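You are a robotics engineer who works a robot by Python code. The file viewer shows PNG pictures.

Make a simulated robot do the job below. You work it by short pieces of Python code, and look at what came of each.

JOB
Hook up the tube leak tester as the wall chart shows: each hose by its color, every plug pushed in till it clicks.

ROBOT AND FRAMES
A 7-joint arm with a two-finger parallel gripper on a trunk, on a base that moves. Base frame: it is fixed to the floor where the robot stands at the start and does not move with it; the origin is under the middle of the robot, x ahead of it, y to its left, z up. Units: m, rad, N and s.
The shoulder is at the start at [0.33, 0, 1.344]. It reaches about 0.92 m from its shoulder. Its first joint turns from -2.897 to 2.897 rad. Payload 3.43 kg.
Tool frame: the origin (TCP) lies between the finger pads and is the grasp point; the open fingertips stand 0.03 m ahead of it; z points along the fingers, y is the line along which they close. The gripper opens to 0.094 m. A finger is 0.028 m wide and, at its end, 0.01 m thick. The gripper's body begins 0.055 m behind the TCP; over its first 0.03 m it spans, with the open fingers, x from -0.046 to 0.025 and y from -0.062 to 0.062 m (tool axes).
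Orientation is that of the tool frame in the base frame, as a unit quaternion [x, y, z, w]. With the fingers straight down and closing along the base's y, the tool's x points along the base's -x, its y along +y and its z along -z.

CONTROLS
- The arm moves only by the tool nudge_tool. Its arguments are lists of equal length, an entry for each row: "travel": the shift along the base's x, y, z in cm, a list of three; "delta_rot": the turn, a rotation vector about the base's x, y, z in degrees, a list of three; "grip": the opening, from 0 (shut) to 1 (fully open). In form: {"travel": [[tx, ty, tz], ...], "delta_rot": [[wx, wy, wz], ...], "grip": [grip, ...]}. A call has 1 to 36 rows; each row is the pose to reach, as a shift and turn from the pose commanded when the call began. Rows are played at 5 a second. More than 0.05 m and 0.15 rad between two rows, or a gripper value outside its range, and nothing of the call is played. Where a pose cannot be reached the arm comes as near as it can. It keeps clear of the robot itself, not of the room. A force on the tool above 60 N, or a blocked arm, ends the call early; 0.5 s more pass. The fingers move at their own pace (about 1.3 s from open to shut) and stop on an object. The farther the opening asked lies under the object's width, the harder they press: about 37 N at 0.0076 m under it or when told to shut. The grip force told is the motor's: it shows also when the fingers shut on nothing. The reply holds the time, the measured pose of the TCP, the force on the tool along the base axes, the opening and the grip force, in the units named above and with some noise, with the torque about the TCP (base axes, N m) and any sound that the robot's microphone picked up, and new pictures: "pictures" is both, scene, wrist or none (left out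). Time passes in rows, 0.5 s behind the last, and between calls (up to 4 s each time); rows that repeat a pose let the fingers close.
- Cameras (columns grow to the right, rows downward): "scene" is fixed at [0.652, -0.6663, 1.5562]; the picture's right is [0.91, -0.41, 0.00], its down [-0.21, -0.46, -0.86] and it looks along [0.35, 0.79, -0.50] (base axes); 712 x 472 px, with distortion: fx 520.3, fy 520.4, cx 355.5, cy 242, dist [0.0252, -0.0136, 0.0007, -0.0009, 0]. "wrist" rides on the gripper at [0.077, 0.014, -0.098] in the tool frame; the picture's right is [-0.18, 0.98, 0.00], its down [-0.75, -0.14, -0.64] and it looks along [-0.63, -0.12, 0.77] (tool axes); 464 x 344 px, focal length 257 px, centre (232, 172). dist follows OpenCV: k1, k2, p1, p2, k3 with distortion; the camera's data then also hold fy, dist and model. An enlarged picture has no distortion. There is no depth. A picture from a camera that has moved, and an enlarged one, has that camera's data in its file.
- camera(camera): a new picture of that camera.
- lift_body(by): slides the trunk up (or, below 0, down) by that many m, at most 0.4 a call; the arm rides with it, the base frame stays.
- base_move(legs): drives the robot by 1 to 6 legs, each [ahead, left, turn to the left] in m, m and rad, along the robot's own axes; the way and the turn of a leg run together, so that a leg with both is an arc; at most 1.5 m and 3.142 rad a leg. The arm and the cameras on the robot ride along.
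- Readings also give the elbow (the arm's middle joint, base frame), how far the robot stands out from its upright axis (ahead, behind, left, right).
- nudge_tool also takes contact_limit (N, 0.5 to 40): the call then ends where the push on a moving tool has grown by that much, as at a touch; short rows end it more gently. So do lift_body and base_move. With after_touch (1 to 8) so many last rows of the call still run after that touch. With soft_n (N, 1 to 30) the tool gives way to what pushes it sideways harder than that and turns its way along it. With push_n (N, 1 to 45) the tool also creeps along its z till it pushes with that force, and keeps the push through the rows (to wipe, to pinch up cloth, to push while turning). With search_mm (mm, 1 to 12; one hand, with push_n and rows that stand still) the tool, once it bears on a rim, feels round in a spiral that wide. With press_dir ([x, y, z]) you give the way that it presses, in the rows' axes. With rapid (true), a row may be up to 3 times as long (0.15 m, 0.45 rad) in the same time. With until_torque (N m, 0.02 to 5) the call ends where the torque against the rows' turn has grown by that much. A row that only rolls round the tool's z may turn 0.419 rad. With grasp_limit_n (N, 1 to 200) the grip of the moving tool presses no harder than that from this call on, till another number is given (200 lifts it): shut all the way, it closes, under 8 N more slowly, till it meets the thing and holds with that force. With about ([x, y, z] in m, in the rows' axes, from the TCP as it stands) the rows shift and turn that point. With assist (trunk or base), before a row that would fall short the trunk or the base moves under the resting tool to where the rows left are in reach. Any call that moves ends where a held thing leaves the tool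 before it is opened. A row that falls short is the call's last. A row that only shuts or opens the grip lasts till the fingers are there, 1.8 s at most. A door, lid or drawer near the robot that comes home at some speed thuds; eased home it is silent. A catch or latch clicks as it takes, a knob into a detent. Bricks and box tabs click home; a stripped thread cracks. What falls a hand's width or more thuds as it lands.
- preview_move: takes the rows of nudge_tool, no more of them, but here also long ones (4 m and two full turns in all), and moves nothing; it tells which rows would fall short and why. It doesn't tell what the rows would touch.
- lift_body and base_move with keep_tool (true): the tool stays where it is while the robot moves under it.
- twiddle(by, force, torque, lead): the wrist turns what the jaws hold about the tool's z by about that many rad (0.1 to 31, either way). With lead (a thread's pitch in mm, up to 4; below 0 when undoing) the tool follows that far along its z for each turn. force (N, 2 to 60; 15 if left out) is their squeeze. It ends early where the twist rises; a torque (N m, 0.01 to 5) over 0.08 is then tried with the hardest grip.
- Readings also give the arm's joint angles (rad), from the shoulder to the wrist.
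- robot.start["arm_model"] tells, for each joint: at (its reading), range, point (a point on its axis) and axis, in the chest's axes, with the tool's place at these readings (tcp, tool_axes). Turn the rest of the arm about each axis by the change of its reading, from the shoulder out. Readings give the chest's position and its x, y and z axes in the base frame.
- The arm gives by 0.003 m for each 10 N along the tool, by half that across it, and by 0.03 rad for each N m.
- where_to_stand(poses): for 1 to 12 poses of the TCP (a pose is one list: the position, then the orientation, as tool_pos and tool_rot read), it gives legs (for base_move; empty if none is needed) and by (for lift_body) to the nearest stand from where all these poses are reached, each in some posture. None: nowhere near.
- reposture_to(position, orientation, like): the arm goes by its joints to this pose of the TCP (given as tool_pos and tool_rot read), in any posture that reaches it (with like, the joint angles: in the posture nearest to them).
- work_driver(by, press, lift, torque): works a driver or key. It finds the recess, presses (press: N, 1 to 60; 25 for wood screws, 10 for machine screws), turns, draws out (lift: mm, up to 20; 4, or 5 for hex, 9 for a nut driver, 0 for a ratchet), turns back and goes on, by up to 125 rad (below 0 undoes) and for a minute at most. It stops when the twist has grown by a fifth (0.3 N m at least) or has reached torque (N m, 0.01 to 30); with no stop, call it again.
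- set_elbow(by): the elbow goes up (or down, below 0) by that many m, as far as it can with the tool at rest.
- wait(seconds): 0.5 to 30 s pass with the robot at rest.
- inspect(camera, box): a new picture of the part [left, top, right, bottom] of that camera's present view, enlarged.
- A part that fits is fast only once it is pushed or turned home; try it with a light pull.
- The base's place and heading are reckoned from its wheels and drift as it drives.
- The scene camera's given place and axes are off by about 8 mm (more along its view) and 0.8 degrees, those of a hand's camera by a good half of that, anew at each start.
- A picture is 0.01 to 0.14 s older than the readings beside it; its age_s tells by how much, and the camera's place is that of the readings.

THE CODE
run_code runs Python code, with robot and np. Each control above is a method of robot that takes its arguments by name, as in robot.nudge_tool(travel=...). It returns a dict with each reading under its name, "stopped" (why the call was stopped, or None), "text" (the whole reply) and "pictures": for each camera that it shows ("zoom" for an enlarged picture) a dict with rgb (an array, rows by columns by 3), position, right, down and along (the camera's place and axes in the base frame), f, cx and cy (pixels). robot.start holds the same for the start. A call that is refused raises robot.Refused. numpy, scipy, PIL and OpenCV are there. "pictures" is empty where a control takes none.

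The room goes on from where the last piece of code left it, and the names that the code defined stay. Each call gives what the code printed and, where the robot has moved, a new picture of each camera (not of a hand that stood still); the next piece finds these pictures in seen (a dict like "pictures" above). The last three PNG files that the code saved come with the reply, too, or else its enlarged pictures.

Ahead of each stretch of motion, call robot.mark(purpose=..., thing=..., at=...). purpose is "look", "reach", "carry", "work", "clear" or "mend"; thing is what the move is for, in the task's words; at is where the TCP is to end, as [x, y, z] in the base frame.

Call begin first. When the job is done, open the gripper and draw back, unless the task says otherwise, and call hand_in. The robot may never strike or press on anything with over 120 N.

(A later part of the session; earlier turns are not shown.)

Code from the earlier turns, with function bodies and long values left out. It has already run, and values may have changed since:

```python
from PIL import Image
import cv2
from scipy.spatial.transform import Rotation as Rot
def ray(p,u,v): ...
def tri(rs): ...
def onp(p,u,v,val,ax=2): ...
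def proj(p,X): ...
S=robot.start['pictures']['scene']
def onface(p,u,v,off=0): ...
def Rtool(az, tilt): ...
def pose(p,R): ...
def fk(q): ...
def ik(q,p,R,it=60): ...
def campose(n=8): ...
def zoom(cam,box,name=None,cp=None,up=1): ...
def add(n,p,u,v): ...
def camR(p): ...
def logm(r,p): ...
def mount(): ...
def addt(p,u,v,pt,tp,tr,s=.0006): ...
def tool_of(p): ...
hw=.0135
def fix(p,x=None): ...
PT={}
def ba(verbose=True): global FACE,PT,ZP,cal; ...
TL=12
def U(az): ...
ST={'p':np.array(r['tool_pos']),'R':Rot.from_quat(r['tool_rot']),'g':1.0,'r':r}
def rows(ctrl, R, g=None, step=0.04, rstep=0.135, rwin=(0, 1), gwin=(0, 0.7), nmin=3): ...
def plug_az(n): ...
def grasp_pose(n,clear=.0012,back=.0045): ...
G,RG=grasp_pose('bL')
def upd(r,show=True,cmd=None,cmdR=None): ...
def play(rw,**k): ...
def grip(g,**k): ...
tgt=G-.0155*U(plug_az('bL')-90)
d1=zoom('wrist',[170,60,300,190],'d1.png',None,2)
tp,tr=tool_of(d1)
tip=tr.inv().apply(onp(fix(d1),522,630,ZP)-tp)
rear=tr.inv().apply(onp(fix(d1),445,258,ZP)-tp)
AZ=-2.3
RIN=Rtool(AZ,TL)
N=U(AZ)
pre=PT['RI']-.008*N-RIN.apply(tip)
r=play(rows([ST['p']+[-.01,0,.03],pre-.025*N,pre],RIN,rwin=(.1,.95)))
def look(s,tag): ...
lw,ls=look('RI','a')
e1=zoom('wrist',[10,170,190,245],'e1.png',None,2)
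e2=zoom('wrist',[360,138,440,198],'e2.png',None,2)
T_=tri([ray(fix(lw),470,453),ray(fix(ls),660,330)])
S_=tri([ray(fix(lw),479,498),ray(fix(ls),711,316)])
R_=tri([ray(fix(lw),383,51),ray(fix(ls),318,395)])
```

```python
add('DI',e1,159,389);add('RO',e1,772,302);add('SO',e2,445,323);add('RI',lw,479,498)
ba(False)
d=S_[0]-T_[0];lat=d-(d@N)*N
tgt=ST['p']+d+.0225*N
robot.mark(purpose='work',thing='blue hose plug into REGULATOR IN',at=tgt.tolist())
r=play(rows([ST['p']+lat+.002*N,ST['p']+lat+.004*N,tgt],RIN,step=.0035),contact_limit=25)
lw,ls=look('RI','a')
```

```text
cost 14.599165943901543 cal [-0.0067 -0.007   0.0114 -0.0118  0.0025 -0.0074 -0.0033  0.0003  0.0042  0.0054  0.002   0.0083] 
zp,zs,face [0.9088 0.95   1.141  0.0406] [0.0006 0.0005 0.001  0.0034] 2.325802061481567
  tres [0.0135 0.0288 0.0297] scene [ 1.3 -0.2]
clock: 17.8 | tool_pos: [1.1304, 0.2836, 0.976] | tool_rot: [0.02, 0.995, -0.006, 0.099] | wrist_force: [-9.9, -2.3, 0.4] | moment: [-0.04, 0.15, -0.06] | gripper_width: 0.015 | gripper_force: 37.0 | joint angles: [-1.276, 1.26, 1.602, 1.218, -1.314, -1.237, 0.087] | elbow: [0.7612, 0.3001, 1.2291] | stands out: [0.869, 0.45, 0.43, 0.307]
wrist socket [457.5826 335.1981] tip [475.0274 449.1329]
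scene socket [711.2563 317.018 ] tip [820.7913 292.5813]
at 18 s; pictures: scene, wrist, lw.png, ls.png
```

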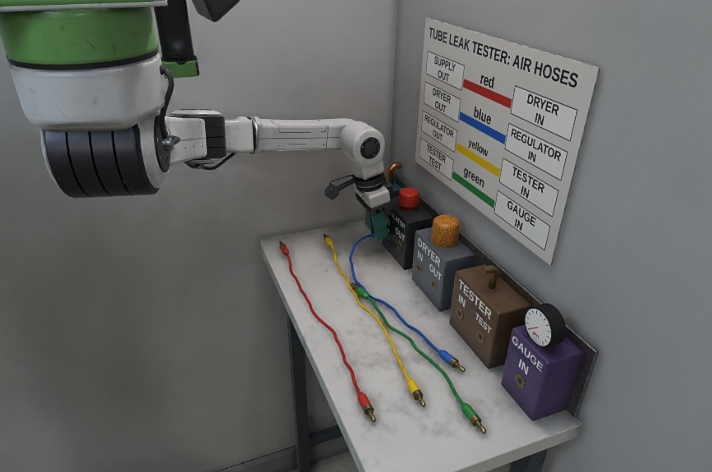

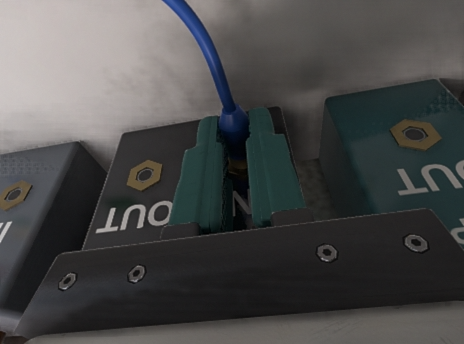

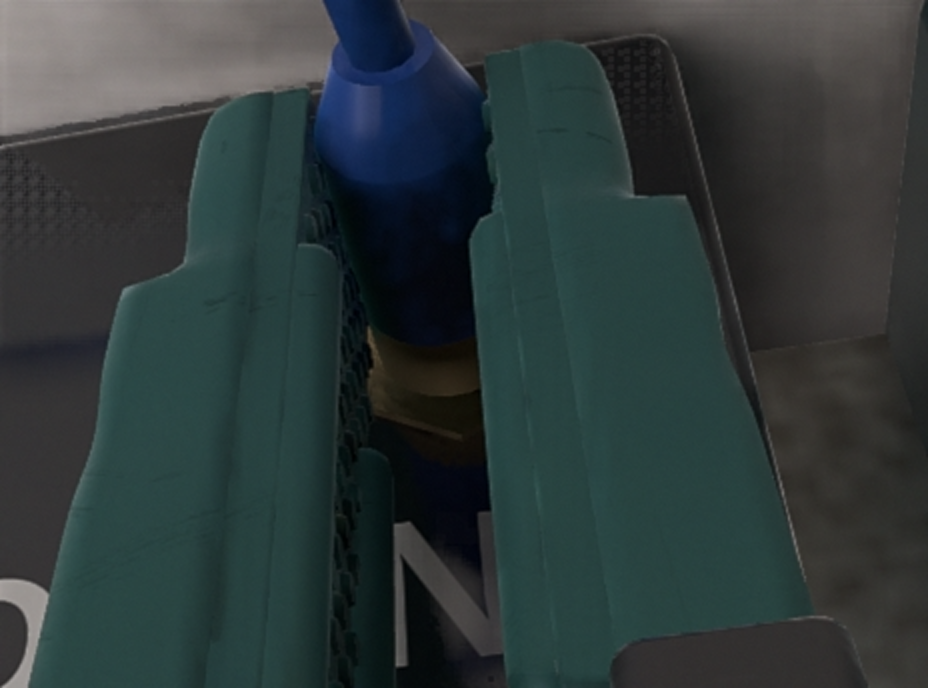

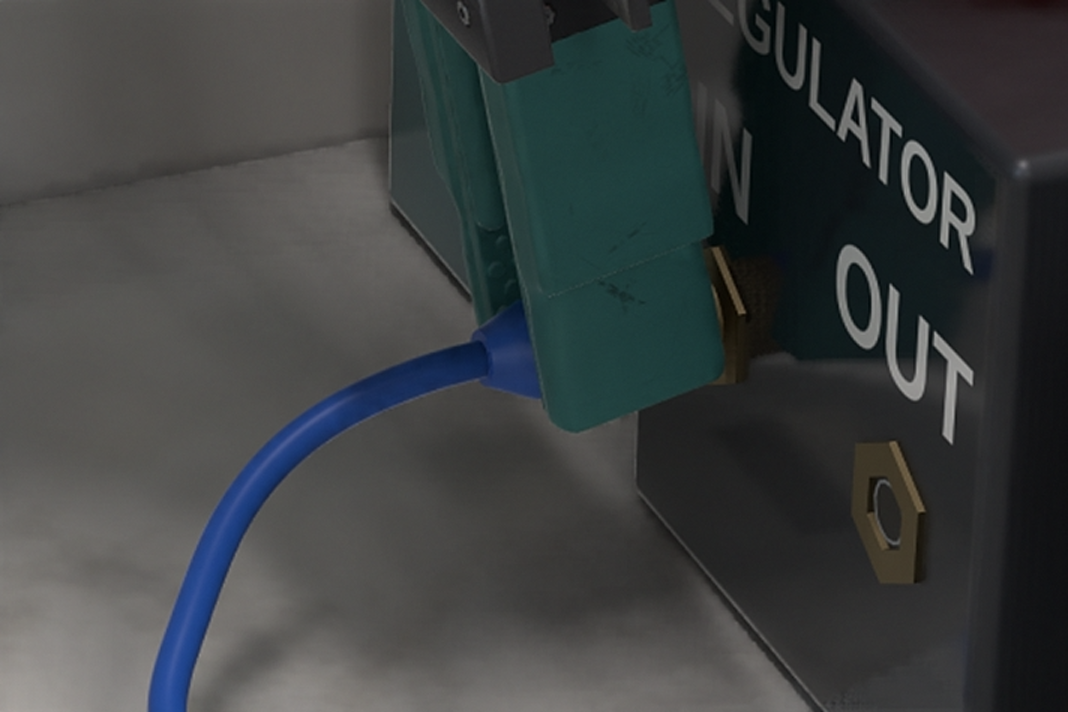

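```python
print(r.keys())
def axial(ds,**k):
    return play(dict(travel=[(d*100*N).tolist() for d in ds],delta_rot=[[0,0,0]]*len(ds),grip=[ST['g']]*len(ds)),**k)
r=axial([.001,.002,.003],contact_limit=20)
print(r['text'])
lw,ls=look('RI','a')
```

```text
dict_keys(['stopped', 'text', 'clock', 'tool_pos', 'tool_rot', 'wrist_force', 'moment', 'gripper_width', 'gripper_force', 'joint angles', 'elbow', "joints allow a turn about the tool's z of", 'trunk travel left (down, up)', 'robot x, y, heading', 'stands out', 'chest position', 'chest axes', 'pictures'])
clock: 18.6 | tool_pos: [1.1323, 0.2826, 0.9745] | tool_rot: [0.019, 0.995, -0.006, 0.099] | wrist_force: [-13.1, -3.1, 2.2] | moment: [-0.07, 0.15, -0.08] | gripper_width: 0.015 | gripper_force: 37.1 | joint angles: [-1.269, 1.26, 1.599, 1.21, -1.314, -1.237, 0.089] | elbow: [0.7669, 0.3014, 1.2285] | stands out: [0.871, 0.45, 0.429, 0.307] | heard: snap
clock: 18.6
tool_pos: [1.1323, 0.2826, 0.9745]
tool_rot: [0.019, 0.995, -0.006, 0.099]
wrist_force: [-13.1, -3.1, 2.2]
moment: [-0.07, 0.15, -0.08]
gripper_width: 0.015
gripper_force: 37.1
joint angles: [-1.269, 1.26, 1.599, 1.21, -1.314, -1.237, 0.089]
elbow: [0.7669, 0.3014, 1.2285]
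joints allow a turn about the tool's z of: [2.793, -3.142]
trunk travel left (down, up): [-0.539, 0.071]
robot x, y, heading: [0.2975, -0.0272, 0.008]
stands out: [0.871, 0.45, 0.429, 0.307]
chest position: [0.627, -0.025, 1.3442]
chest axes: [[1.0, 0.0069, 0.0002], [-0.0069, 1.0, -0.0001], [-0.0002, 0.0, 1.0]]
heard: snap
wrist socket [445.7387 330.0087] tip [473.6623 447.9196]
scene socket [711.2563 317.018 ] tip [826.4655 291.4253]
at 19 s; pictures: scene, wrist, lw.png, ls.png
```

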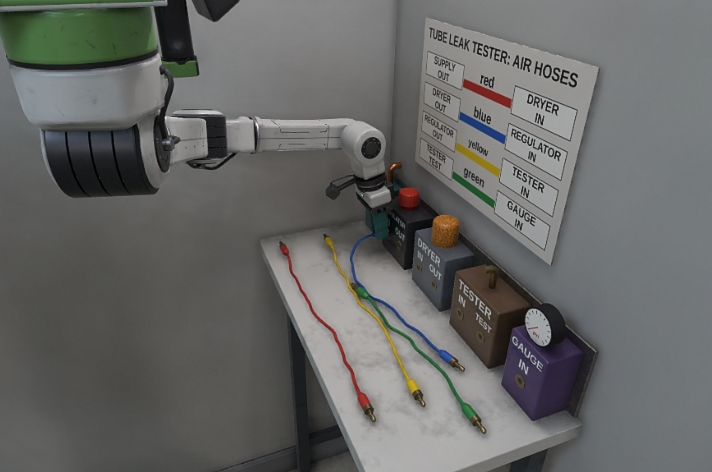

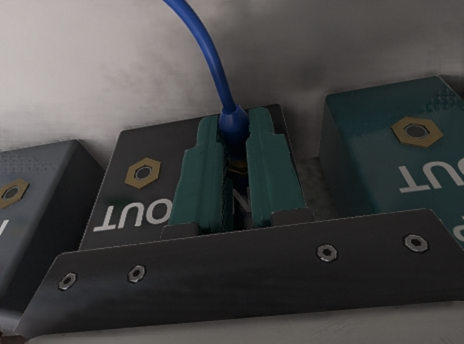

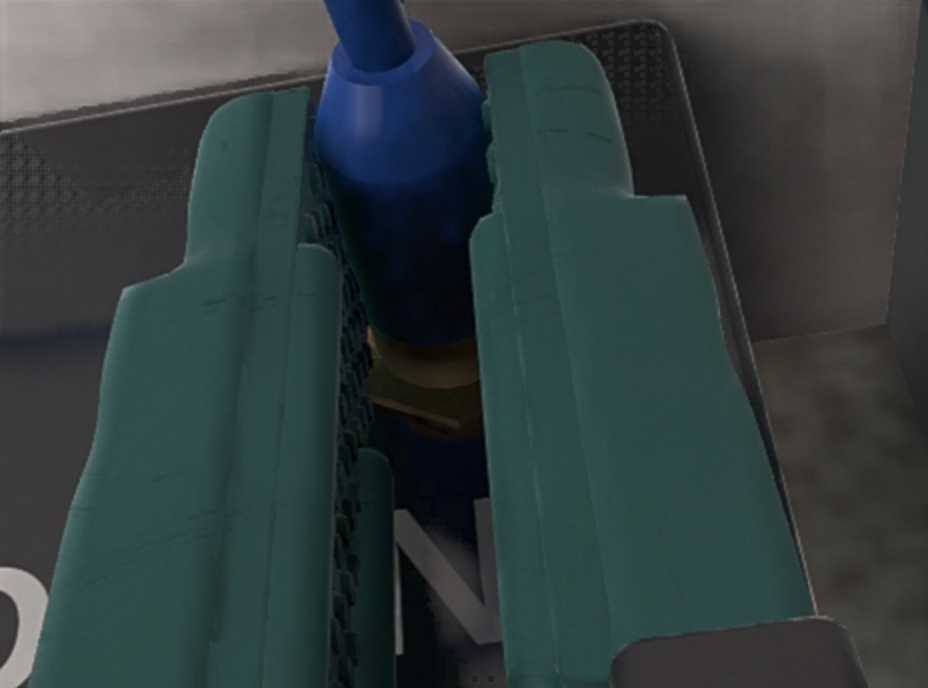

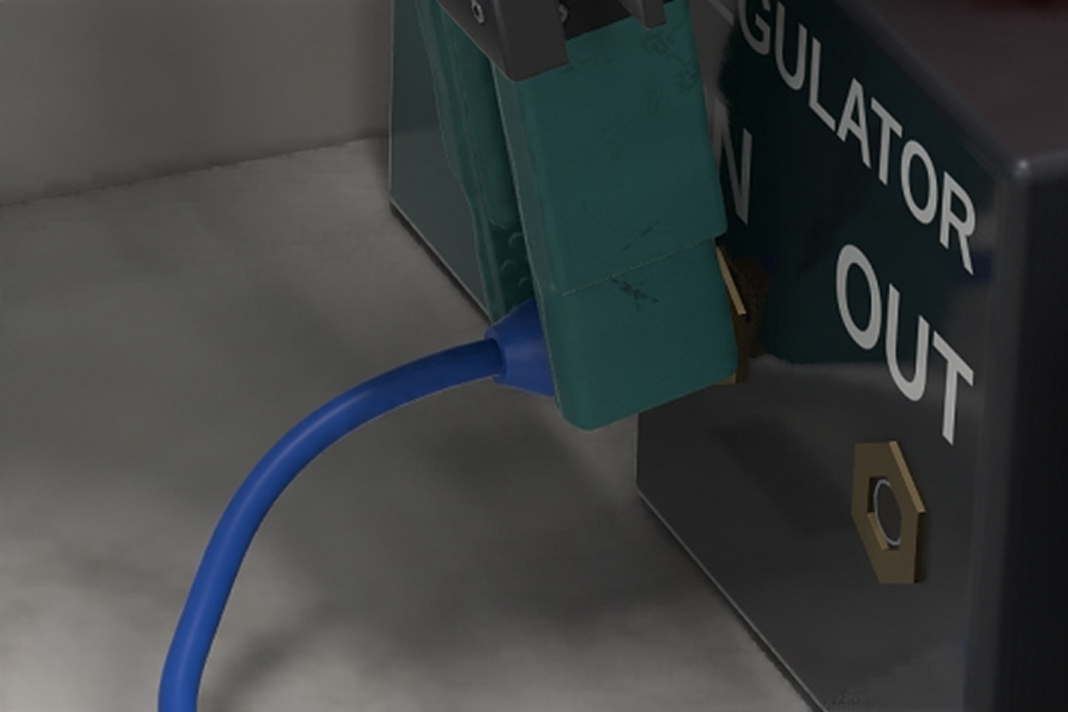

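```python
r=axial([-.002,-.0038])
lw,ls=look('RI','a')
g1=zoom('scene',[400,330,490,410],'g1.png',None,1.5)
```

```text
clock: 19.3 | tool_pos: [1.1321, 0.2825, 0.9742] | tool_rot: [0.019, 0.994, -0.005, 0.104] | wrist_force: [-2.0, -0.2, 0.7] | moment: [0.01, 0.03, -0.02] | gripper_width: 0.015 | gripper_force: 37.4 | joint angles: [-1.278, 1.257, 1.599, 1.222, -1.307, -1.232, 0.082] | elbow: [0.7627, 0.3033, 1.2298] | stands out: [0.87, 0.45, 0.43, 0.307]
wrist socket [446.233  321.3036] tip [473.3108 447.2406]
scene socket [711.2563 317.018 ] tip [831.0974 287.5494]
at 19 s; pictures: scene, wrist, lw.png, ls.png, g1.png
```

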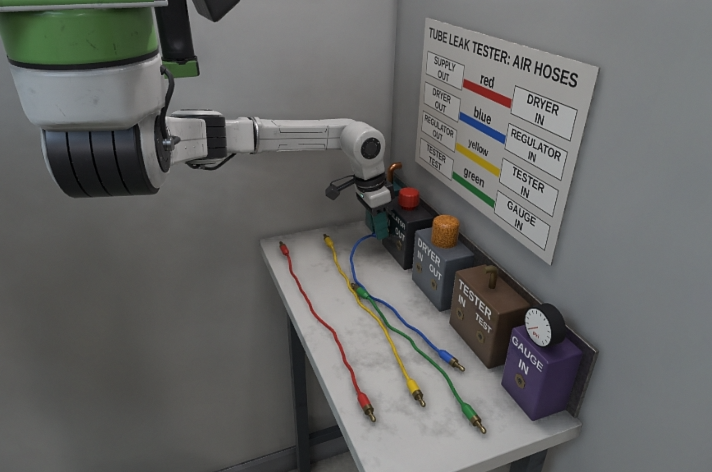

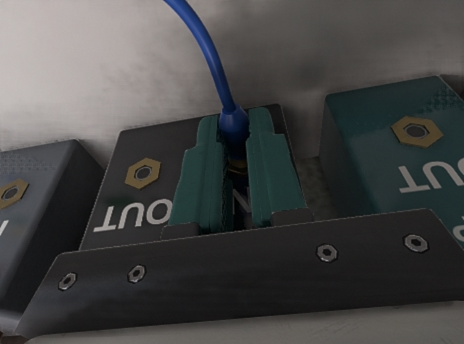

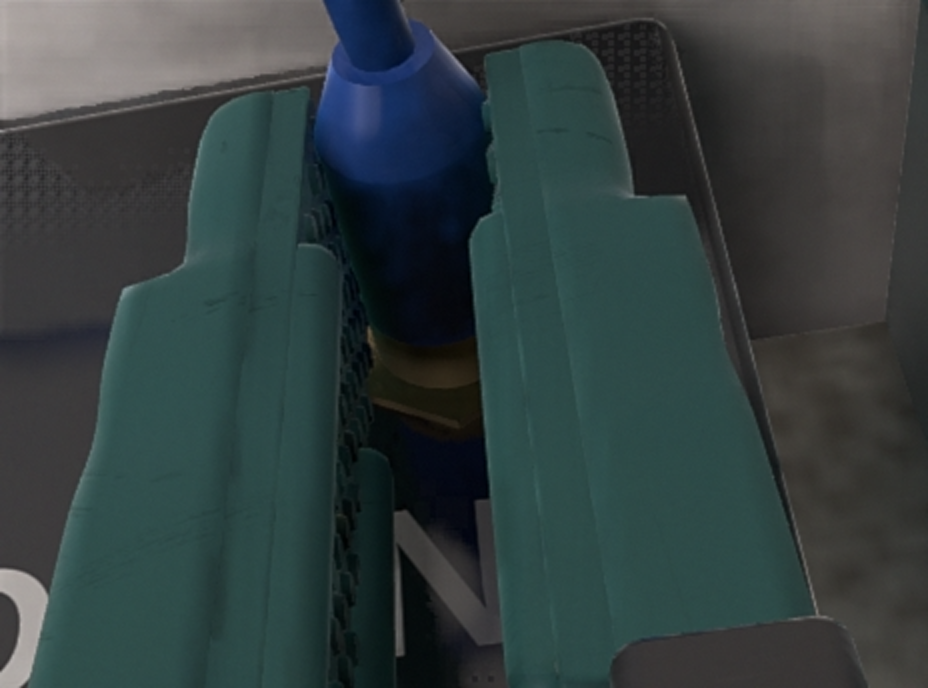

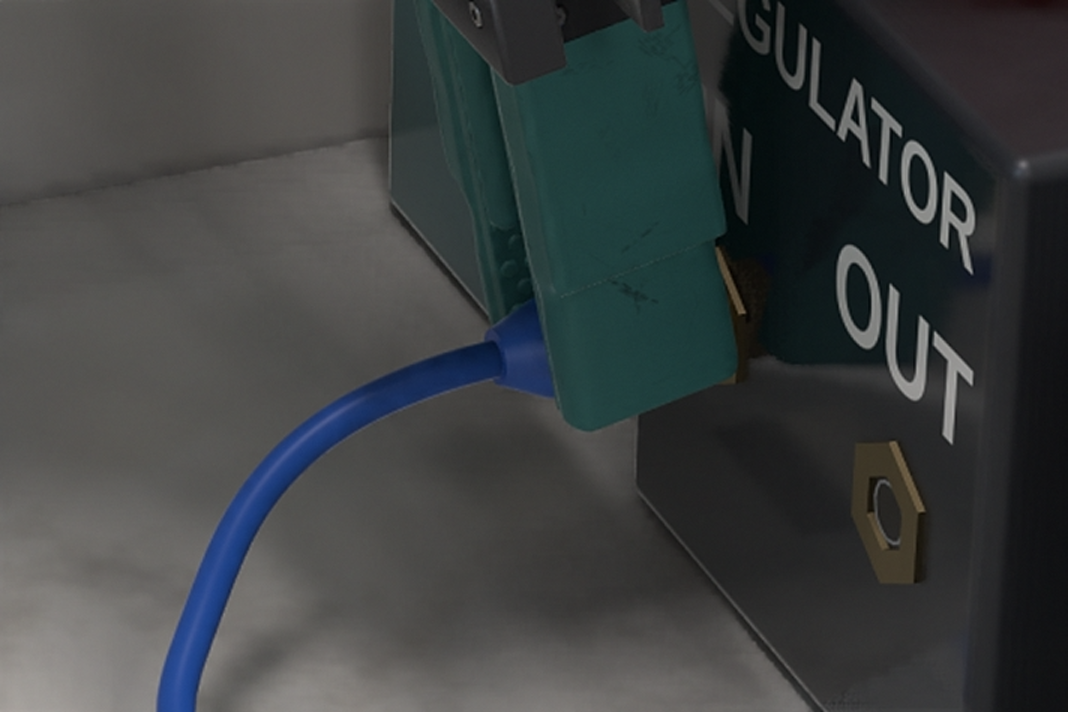

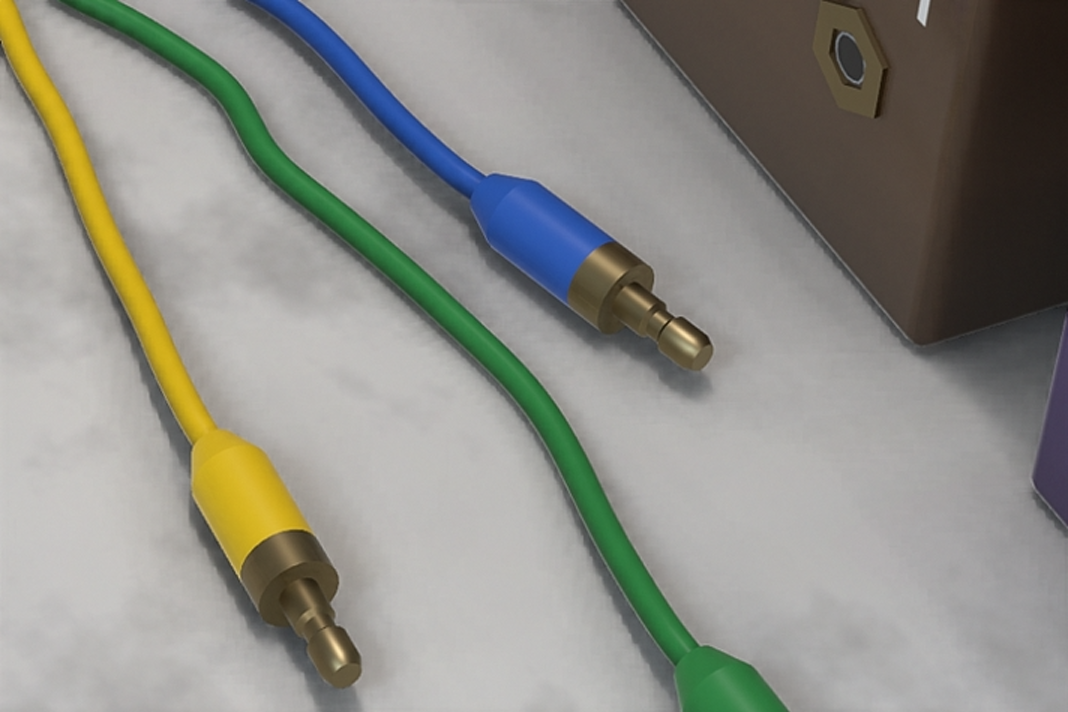

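```python
r=axial([-.0025])
def setplug(n,p,t,rr):
    P=fix(p);PT[n+'t']=onp(P,*t,ZP);PT[n+'r']=onp(P,*rr,ZP);print(n,PT[n+'t'],PT[n+'r'],np.linalg.norm(PT[n+'t']-PT[n+'r']),plug_az(n))
setplug('bR',g1,(703,358),(483,193))
ZTAB=ZP-.008
G,RG=grasp_pose('bR');print(G)
for q in [(300,185),(380,250),(450,315),(520,380),(570,450)]:print(RG.inv().apply(onp(fix(g1),*q,ZTAB+.003)-G))
print('box corner',RG.inv().apply(onp(fix(g1),920,346,ZTAB)-G),onp(fix(g1),920,346,ZTAB))
for pt in [(-.025,.047,-.055),(.025,.047,-.055),(-.025,.047,-.1),(-.047,.02,-.075)]:print(G+RG.apply(pt))
```

```text
clock: 19.8 | tool_pos: [1.1305, 0.2847, 0.9747] | tool_rot: [0.02, 0.994, -0.004, 0.108] | wrist_force: [4.4, -1.0, -0.7] | moment: [0.03, -0.11, 0.02] | gripper_width: 0.015 | gripper_force: 36.8 | joint angles: [-1.283, 1.255, 1.599, 1.23, -1.302, -1.225, 0.08] | elbow: [0.7606, 0.3028, 1.2314] | stands out: [0.869, 0.449, 0.43, 0.307]
bR [ 1.0925 -0.13    0.9088] [ 1.0779 -0.0737  0.9088] 0.058065614811251165 -75.50339846443717
[ 1.0815 -0.0874  0.9342]
[ 0.0475 -0.0233  0.021 ]
[ 0.0247 -0.0239  0.0259]
[ 0.0039 -0.026   0.0303]
[-0.0162 -0.028   0.0346]
[-0.0343 -0.034   0.0384]
box corner [-0.0548  0.0429  0.0458] [ 1.1388 -0.1378  0.9008]
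[ 1.1302 -0.0882  0.9932]
[ 1.118  -0.0409  0.9828]
[ 1.1279 -0.0792  1.0372]
[ 1.1084 -0.1118  1.0174]
at 20 s; pictures: scene, wrist
```

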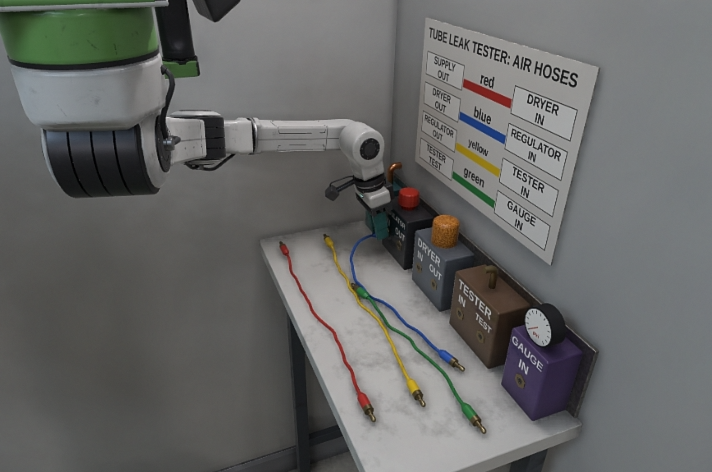

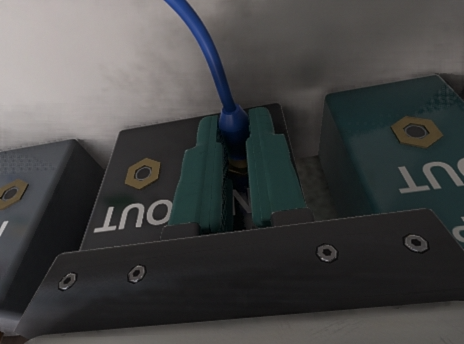

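```python
def topview(name='top.png',z=None):
    z=ZTAB+.004 if z is None else z
    ys=np.arange(.47,-.31,-.0007);xs=np.arange(1.18,.84,-.0007)
    Y,X=np.meshgrid(ys,xs);P=np.stack([X,Y,np.full_like(X,z)],-1).reshape(-1,3)
    out=np.zeros(X.shape+(3,),np.uint8)
    for box in ([250,210,600,472],[290,320,520,472],[270,260,470,393],[250,205,420,318]):
        p=zoom('scene',box);uv=proj(fix(p),P).reshape(X.shape+(2,)).astype(np.float32)
        im=cv2.remap(p['rgb'],uv[...,0]-.5,uv[...,1]-.5,cv2.INTER_LINEAR)
        m=(uv[...,0]>1)&(uv[...,0]<710)&(uv[...,1]>1)&(uv[...,1]<473);out[m]=im[m]
    for y in np.arange(-.3,.46,.05):
        u=int((.47-y)/.0007);cv2.line(out,(u,0),(u,8),(255,255,255));cv2.putText(out,'%.2f'%y,(u-16,22),0,.4,(255,255,255))
        for x in np.arange(.85,1.17,.05):cv2.drawMarker(out,(u,int((1.18-x)/.0007)),(0,0,0),0,5)
    for x in np.arange(.85,1.17,.05):cv2.putText(out,'%.2f'%x,(0,int((1.18-x)/.0007)),0,.4,(255,255,255))
    Image.fromarray(out).save(name)
topview()
g2=zoom('scene',[330,255,410,320],'g2.png',None,1.5)
```

```text
at 20 s; pictures: top.png, g2.png
```

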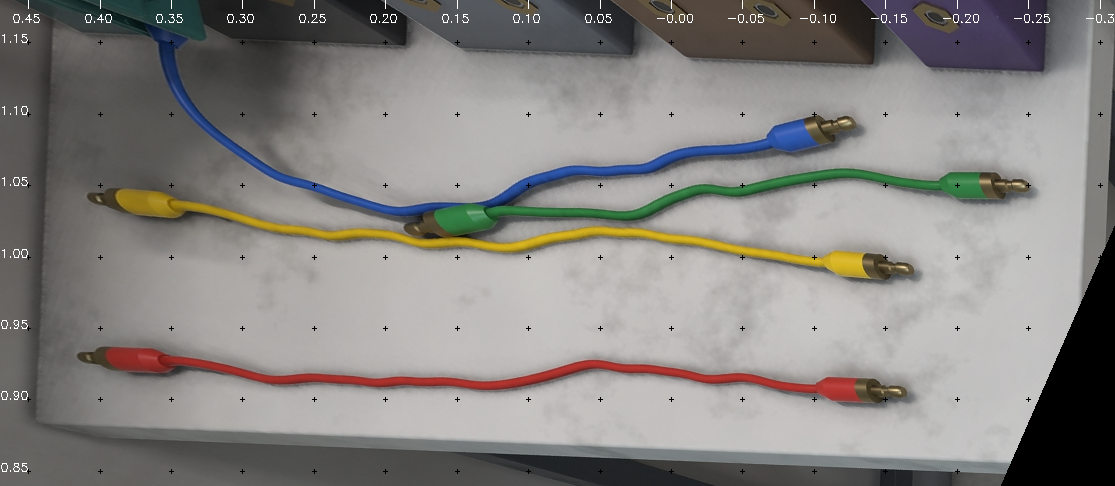

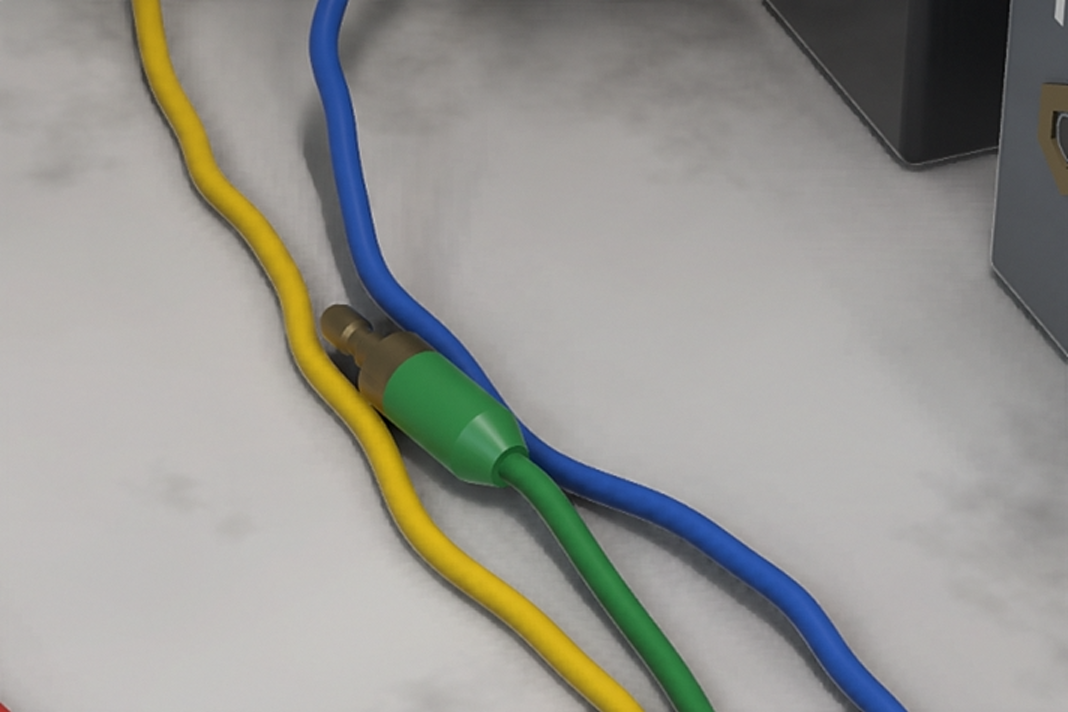

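```python
GO=.027/.094
robot.mark(purpose='clear',thing='blue hose plug in REGULATOR IN',at=ST['p'].tolist())
r=grip(GO)
G=G+RG.apply([0,.002,0]);pre=G+[-.003,0,.028]
robot.mark(purpose='reach',thing='blue hose, right plug',at=G.tolist())
p=ST['p']
r=play(rows([p+[-.012,0,.06],p+[-.08,0,.09],[1.05,.15,1.05],pre+[-.01,0,.09],pre],RG,rwin=(.15,.85)))
def lookp(n):
    W=dict(robot.camera(camera='wrist')['pictures']['wrist']);logm(ST['r'],W)
    Sx=dict(S);Sx['cam']='scene';u,v=proj(fix(Sx),(PT[n+'t']+PT[n+'r'])/2+[0,0,.012])
    a=zoom('wrist',[170,55,300,185],'lw.png',None,2);b=zoom('scene',[u-48,v-32,u+48,v+32],'ls.png',None,1.5)
    for p in (a,b):print(p['cam'],'tip',proj(fix(p),PT[n+'t']),'rear',proj(fix(p),PT[n+'r']))
    print('tool by cam',tool_of(a)[0],'est',ST['p'])
    return a,b
lw,ls=lookp('bR')
```

```text
clock: 21.0 | tool_pos: [1.1313, 0.2851, 0.9753] | tool_rot: [0.018, 0.994, -0.005, 0.108] | wrist_force: [0.5, 0.4, 0.4] | mean force: [0.76, -0.59, -1.05] | moment: [0.01, -0.01, -0.02] | gripper_width: 0.0268 | gripper_force: 0.1 | joint angles: [-1.285, 1.255, 1.599, 1.23, -1.302, -1.227, 0.08] | elbow: [0.7596, 0.3027, 1.2254] | stands out: [0.868, 0.45, 0.43, 0.307]
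clock: 25.1 | tool_pos: [1.0818, -0.0855, 0.9612] | tool_rot: [0.611, 0.785, -0.061, 0.084] | wrist_force: [0.3, -0.1, 0.1] | moment: [0.0, 0.01, -0.04] | gripper_width: 0.0268 | gripper_force: 0.0 | joint angles: [-0.874, 1.213, 1.737, 1.674, -1.29, -1.267, 0.499] | elbow: [0.8772, 0.2162, 1.2098] | stands out: [0.872, 0.45, 0.318, 0.307]
wrist tip [521.2393 501.8698] rear [441.0028 136.3549]
scene tip [666.6702 524.9509] rear [392.4812 319.3298]
tool by cam [ 1.0798 -0.086   0.9621] est [ 1.0807 -0.0866  0.962 ]
at 25 s; pictures: scene, wrist, lw.png, ls.png
```

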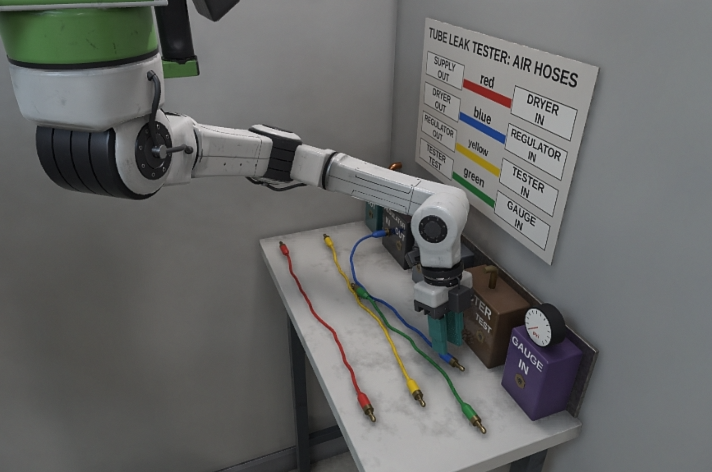

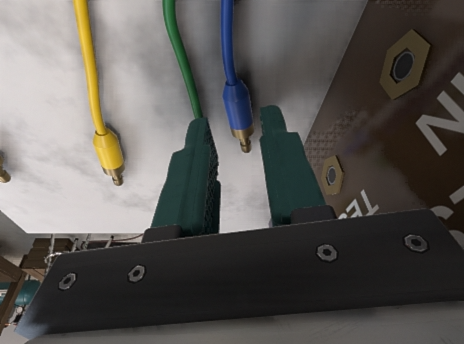

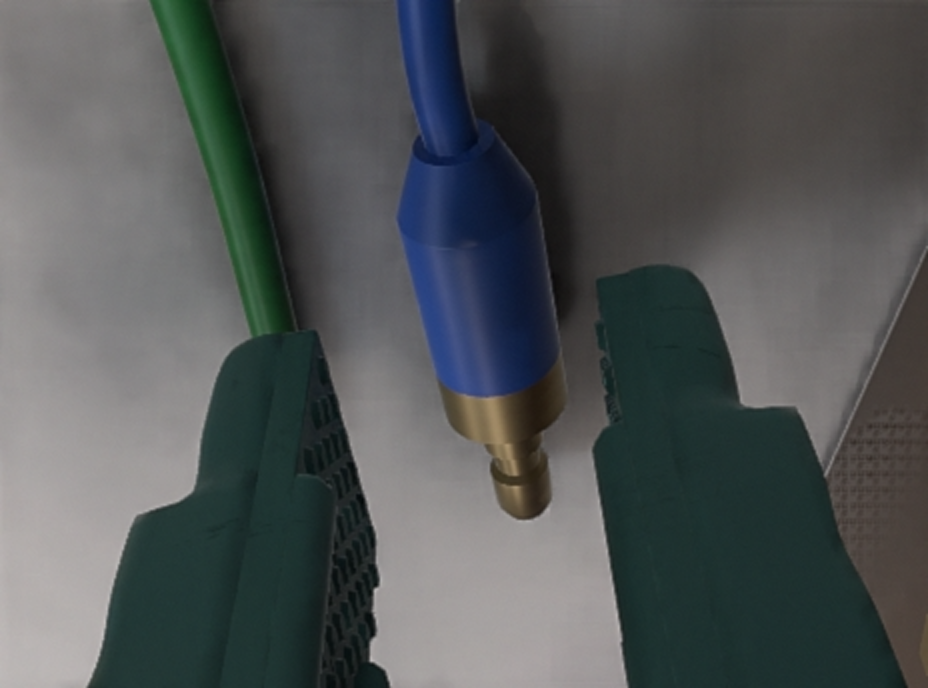

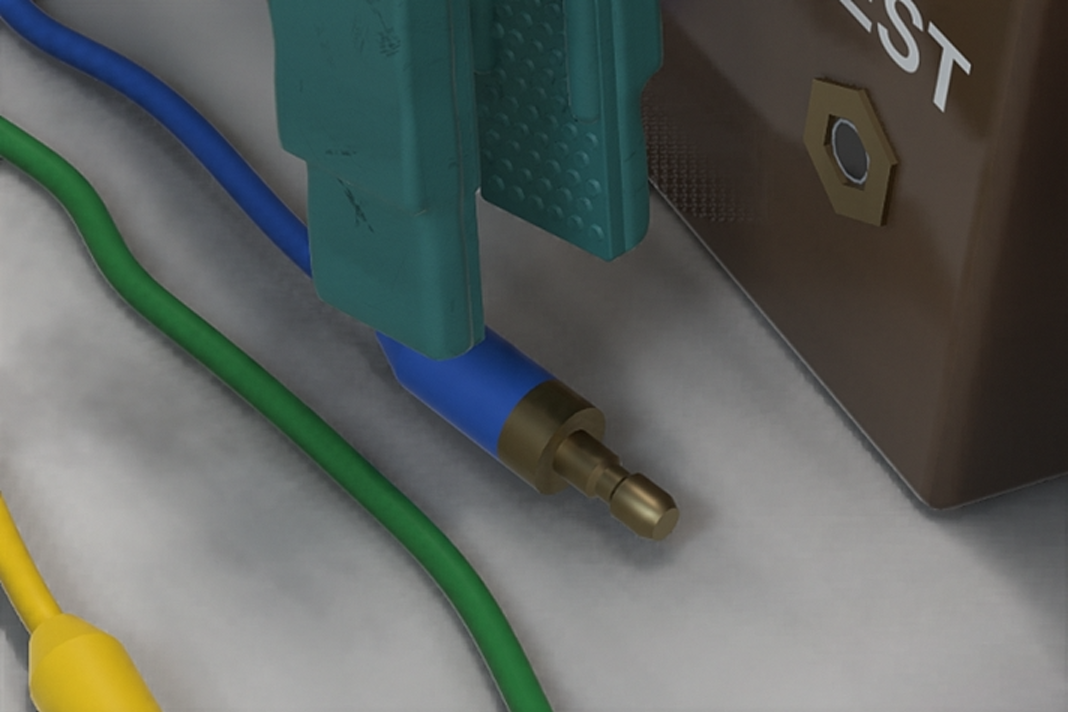

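```python
h1=zoom('wrist',[360,22,450,104],'h1.png',None,1.5);h2=zoom('wrist',[295,145,375,205],'h2.png',None,1.5)
print(proj(fix(h1),PT['TI']),proj(fix(h2),PT['TT']))
tpm=ST['p'].copy();g=.0268/2+.0003
addt(ls,609,261,[-hw,g,.0297],tpm,ST['R'],.001)
robot.mark(purpose='reach',thing='blue hose, right plug',at=G.tolist())
r=play(rows([G+[0,0,.018],G],RG,step=.01),contact_limit=5)
if r['stopped'] is None:r=grip(0)
d1=zoom('wrist',[170,60,300,190],'d1.png',None,2)
```

```text
[330.1225 258.3537] [314.5056 247.3028]
clock: 27.0 | tool_pos: [1.084, -0.0875, 0.937] | tool_rot: [0.61, 0.785, -0.062, 0.083] | wrist_force: [0.1, 0.7, 1.3] | moment: [-0.04, 0.05, 0.0] | gripper_width: 0.0268 | gripper_force: 0.1 | joint angles: [-0.866, 1.175, 1.756, 1.627, -1.262, -1.239, 0.525] | elbow: [0.8749, 0.2122, 1.1924] | stands out: [0.874, 0.45, 0.312, 0.307] | stopped in row 4: the force on the tool changed by as much as was asked; the commanded pose now lies on the row's line, as far along as the tool got
at 27 s; pictures: scene, wrist, h1.png, h2.png, d1.png
```

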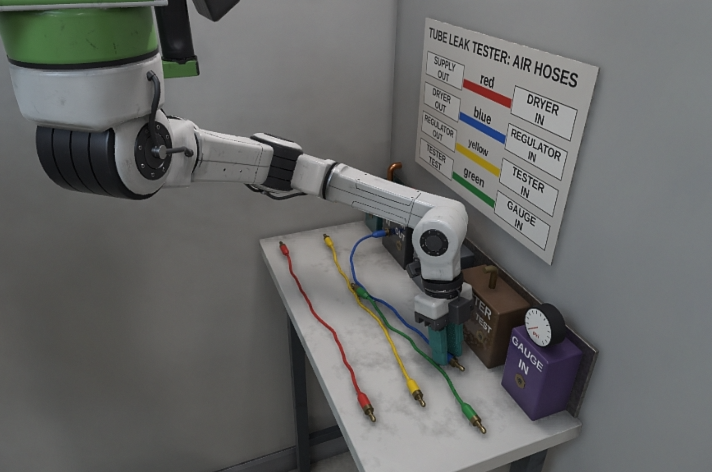

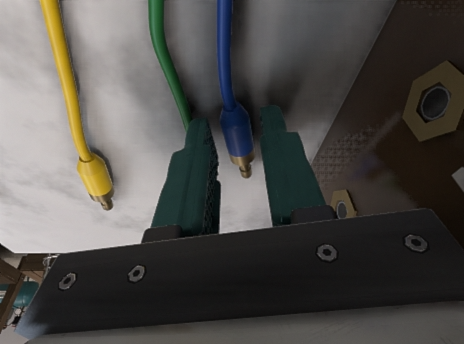

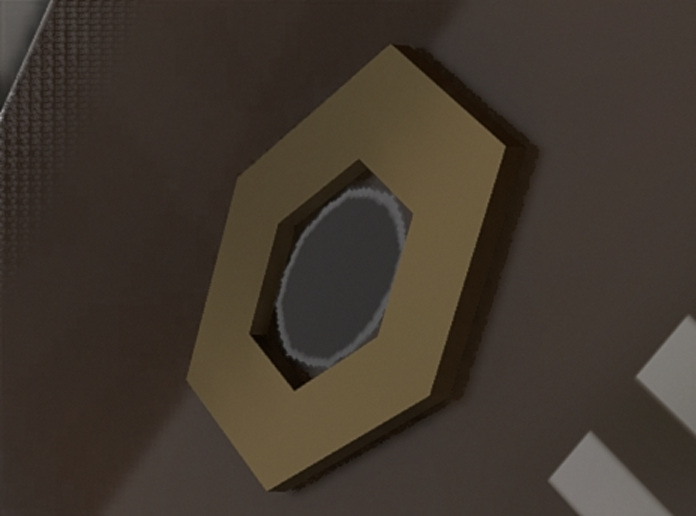

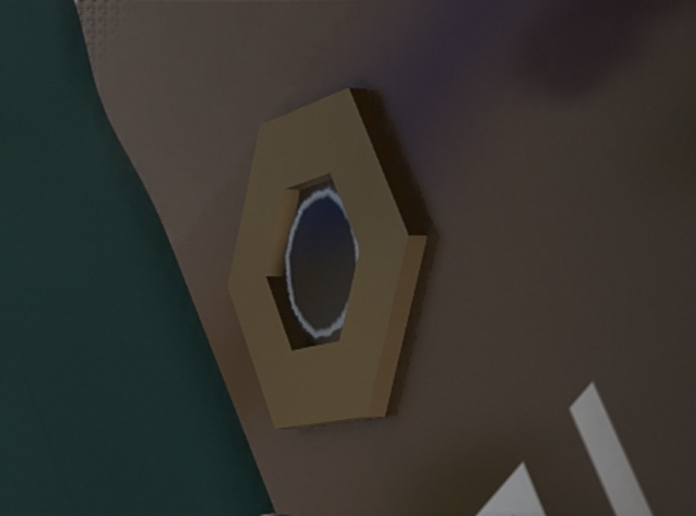

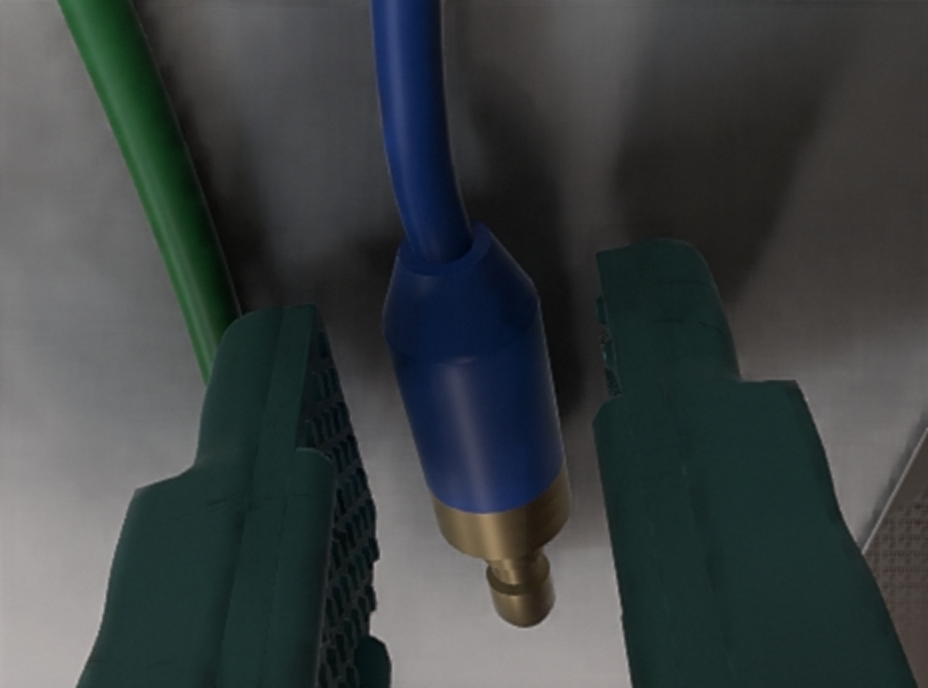

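```python
add('TI',h1,329,275);add('TT',h2,313,264)
ba(False)
lw,ls=lookp('bR');print(G)
```

```text
cost 16.047034100019545 cal [-0.0044 -0.0059  0.0093 -0.0111  0.0008 -0.0076 -0.0034  0.      0.0041  0.0051  0.0019  0.0075] 
zp,zs,face [0.9084 0.9498 1.1415 0.0396] [0.0006 0.0005 0.0005 0.0017] 2.2692433171211635
  tres [ 0.    -0.055  0.029] scene [-0.4 -1.2]
  tres [0.0135 0.0288 0.0297] scene [ 1.1 -0.4]
wrist tip [482.2096 867.0345] rear [543.9485 645.1679]
scene tip [633.2439 567.2243] rear [417.0475 289.0665]
tool by cam [ 1.0824 -0.0882  0.938 ] est [ 1.084  -0.0875  0.937 ]
[ 1.0834 -0.0869  0.9342]
at 27 s; pictures: lw.png, ls.png
```

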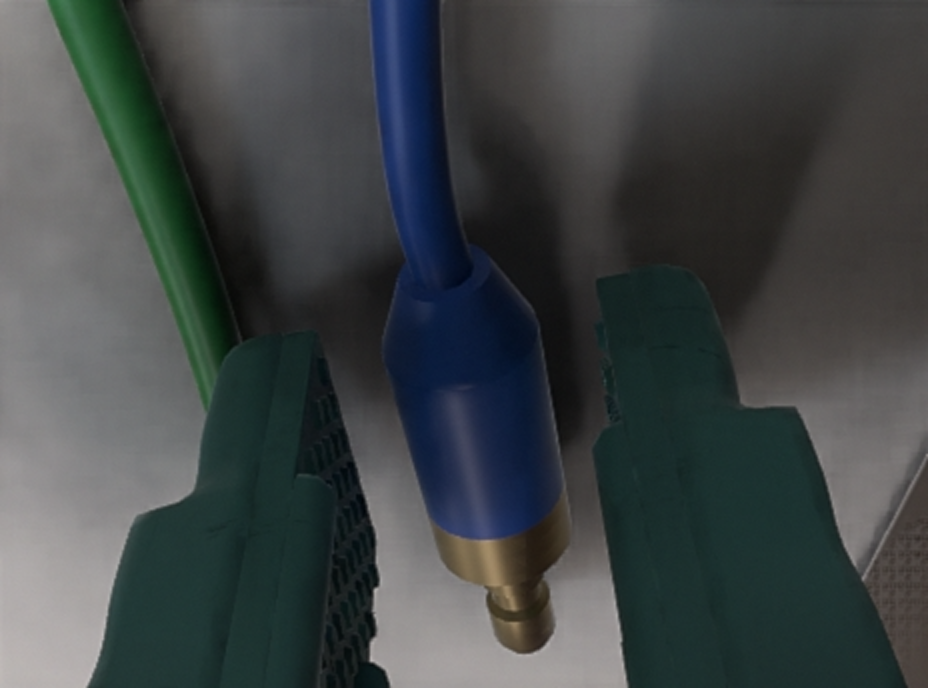

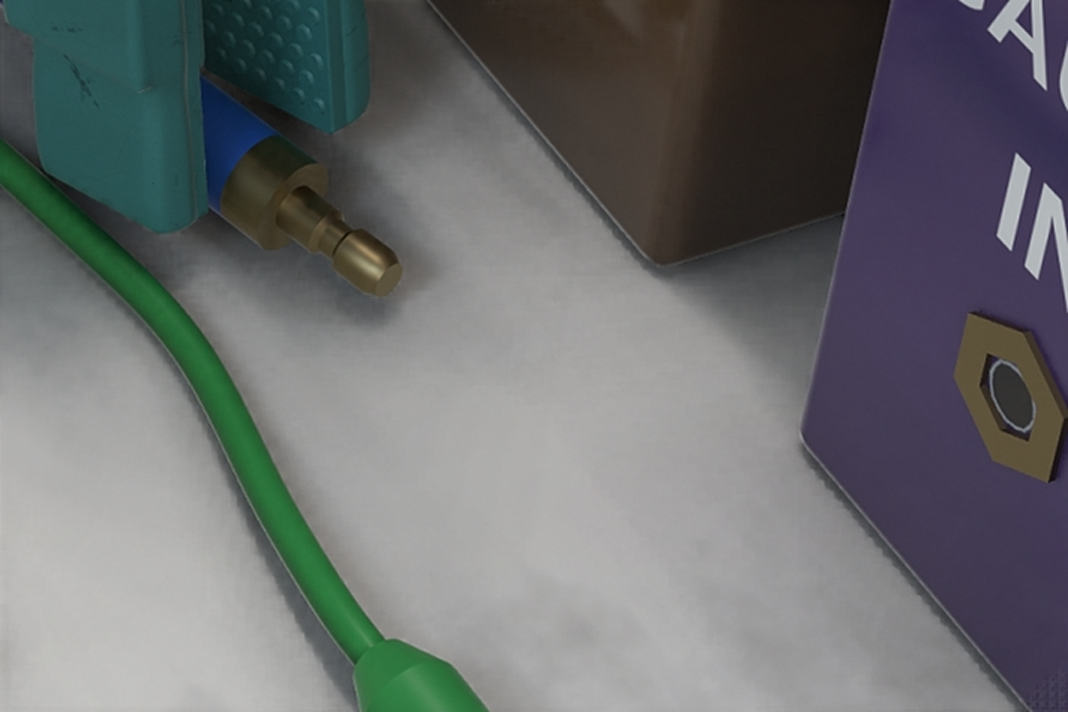

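```python
setplug('bR',g1,(703,358),(483,193));ZTAB=ZP-.008
ST['p']=(ST['p']+tool_of(lw)[0])/2;ST['n']=2
gg=.0215/.094
r=play(dict(travel=[[0,0,0],[0,0,-.17],[0,0,-.35]],delta_rot=[[0,0,0]]*3,grip=[gg]*3),contact_limit=6)
if r['stopped'] is None:r=grip(0)
d1=zoom('wrist',[170,60,300,190],'d1.png',None,2)
```

```text
bR [ 1.093  -0.1311  0.9084] [ 1.0784 -0.0748  0.9084] 0.05817793081593987 -75.46078695967701
clock: 28.4 | tool_pos: [1.0841, -0.0863, 0.9332] | tool_rot: [0.61, 0.785, -0.062, 0.083] | wrist_force: [0.6, 0.0, -0.3] | moment: [0.0, -0.04, 0.03] | gripper_width: 0.0218 | gripper_force: 0.1 | joint angles: [-0.866, 1.168, 1.758, 1.618, -1.258, -1.236, 0.532] | elbow: [0.8774, 0.2119, 1.1905] | stands out: [0.875, 0.45, 0.312, 0.307]
clock: 29.2 | tool_pos: [1.0844, -0.0862, 0.9328] | tool_rot: [0.61, 0.785, -0.063, 0.082] | wrist_force: [0.0, 0.1, 0.0] | mean force: [0.06, -0.02, 0.02] | moment: [-0.02, -0.04, -0.02] | gripper_width: 0.0146 | gripper_force: 36.7 | joint angles: [-0.866, 1.168, 1.758, 1.616, -1.258, -1.234, 0.532] | elbow: [0.875, 0.2117, 1.1914] | stands out: [0.875, 0.45, 0.312, 0.307]
at 29 s; pictures: scene, wrist, d1.png
```

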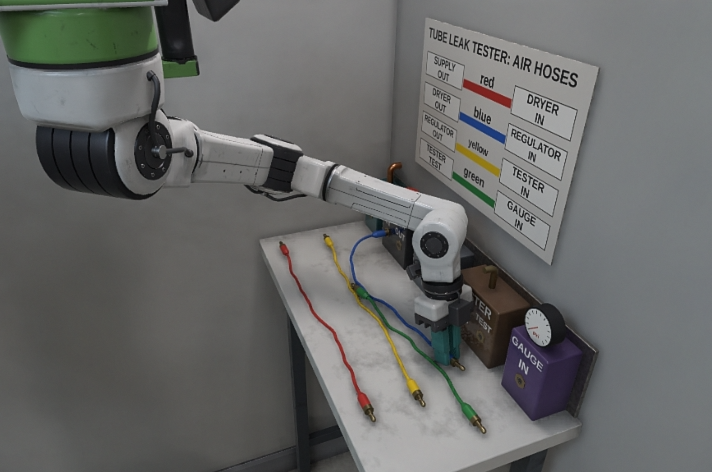

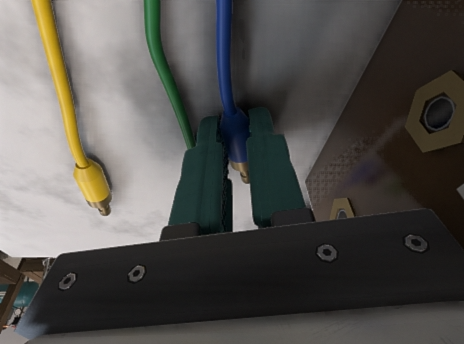

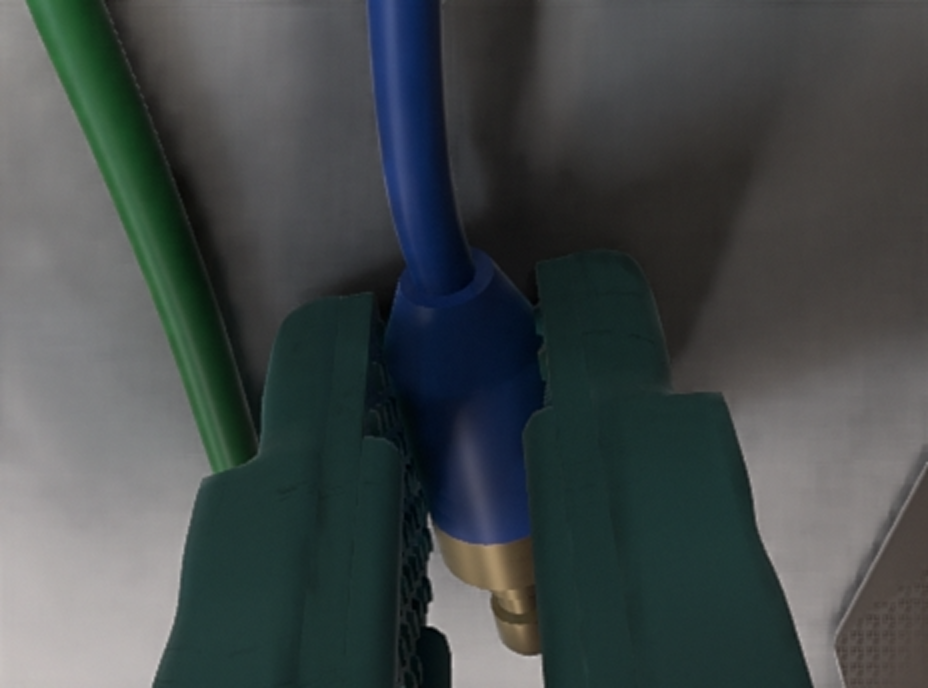

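```python
def inhand(d1,t,rr):
    tp,tr=tool_of(d1);dz=tp[2]-(ST['p'][2]*2+tp[2])/3
    tip=tr.inv().apply(onp(fix(d1),*t,ZP+dz)-tp);rear=tr.inv().apply(onp(fix(d1),*rr,ZP+dz)-tp);print('in hand',tip,rear,np.linalg.norm(tip-rear))
    tip[1]=0;return tip
tip=inhand(d1,(524,644),(447,278))
pre=PT['DO']-.008*N-RIN.apply(tip);print(pre)
robot.mark(purpose='carry',thing='blue hose plug to DRYER OUT',at=pre.tolist())
r=play(rows([ST['p']+[-.008,0.005,.035],pre-.025*N+[0,-.02,0],pre-.018*N,pre],RIN,rwin=(.1,.85),step=.025))
lw,ls=look('DO','a');topview()
```

```text
in hand [-0.0399 -0.001   0.0335] [0.0179 0.     0.0214] 0.058980884568028615
[1.0899 0.0614 0.9743]
clock: 32.8 | tool_pos: [1.0903, 0.0607, 0.9751] | tool_rot: [0.02, 0.994, -0.001, 0.105] | wrist_force: [0.4, -0.1, 0.7] | moment: [-0.02, 0.02, 0.0] | gripper_width: 0.0146 | gripper_force: 37.1 | joint angles: [-1.166, 1.15, 1.635, 1.761, -1.03, -1.414, -0.564] | elbow: [0.7934, 0.2721, 1.1928] | stands out: [0.835, 0.45, 0.378, 0.307]
wrist socket [502.0837 499.3516] tip [481.0574 467.1399]
scene socket [734.5112 316.9248] tip [690.0246 332.9087]
at 33 s; pictures: scene, wrist, lw.png, ls.png, top.png
```

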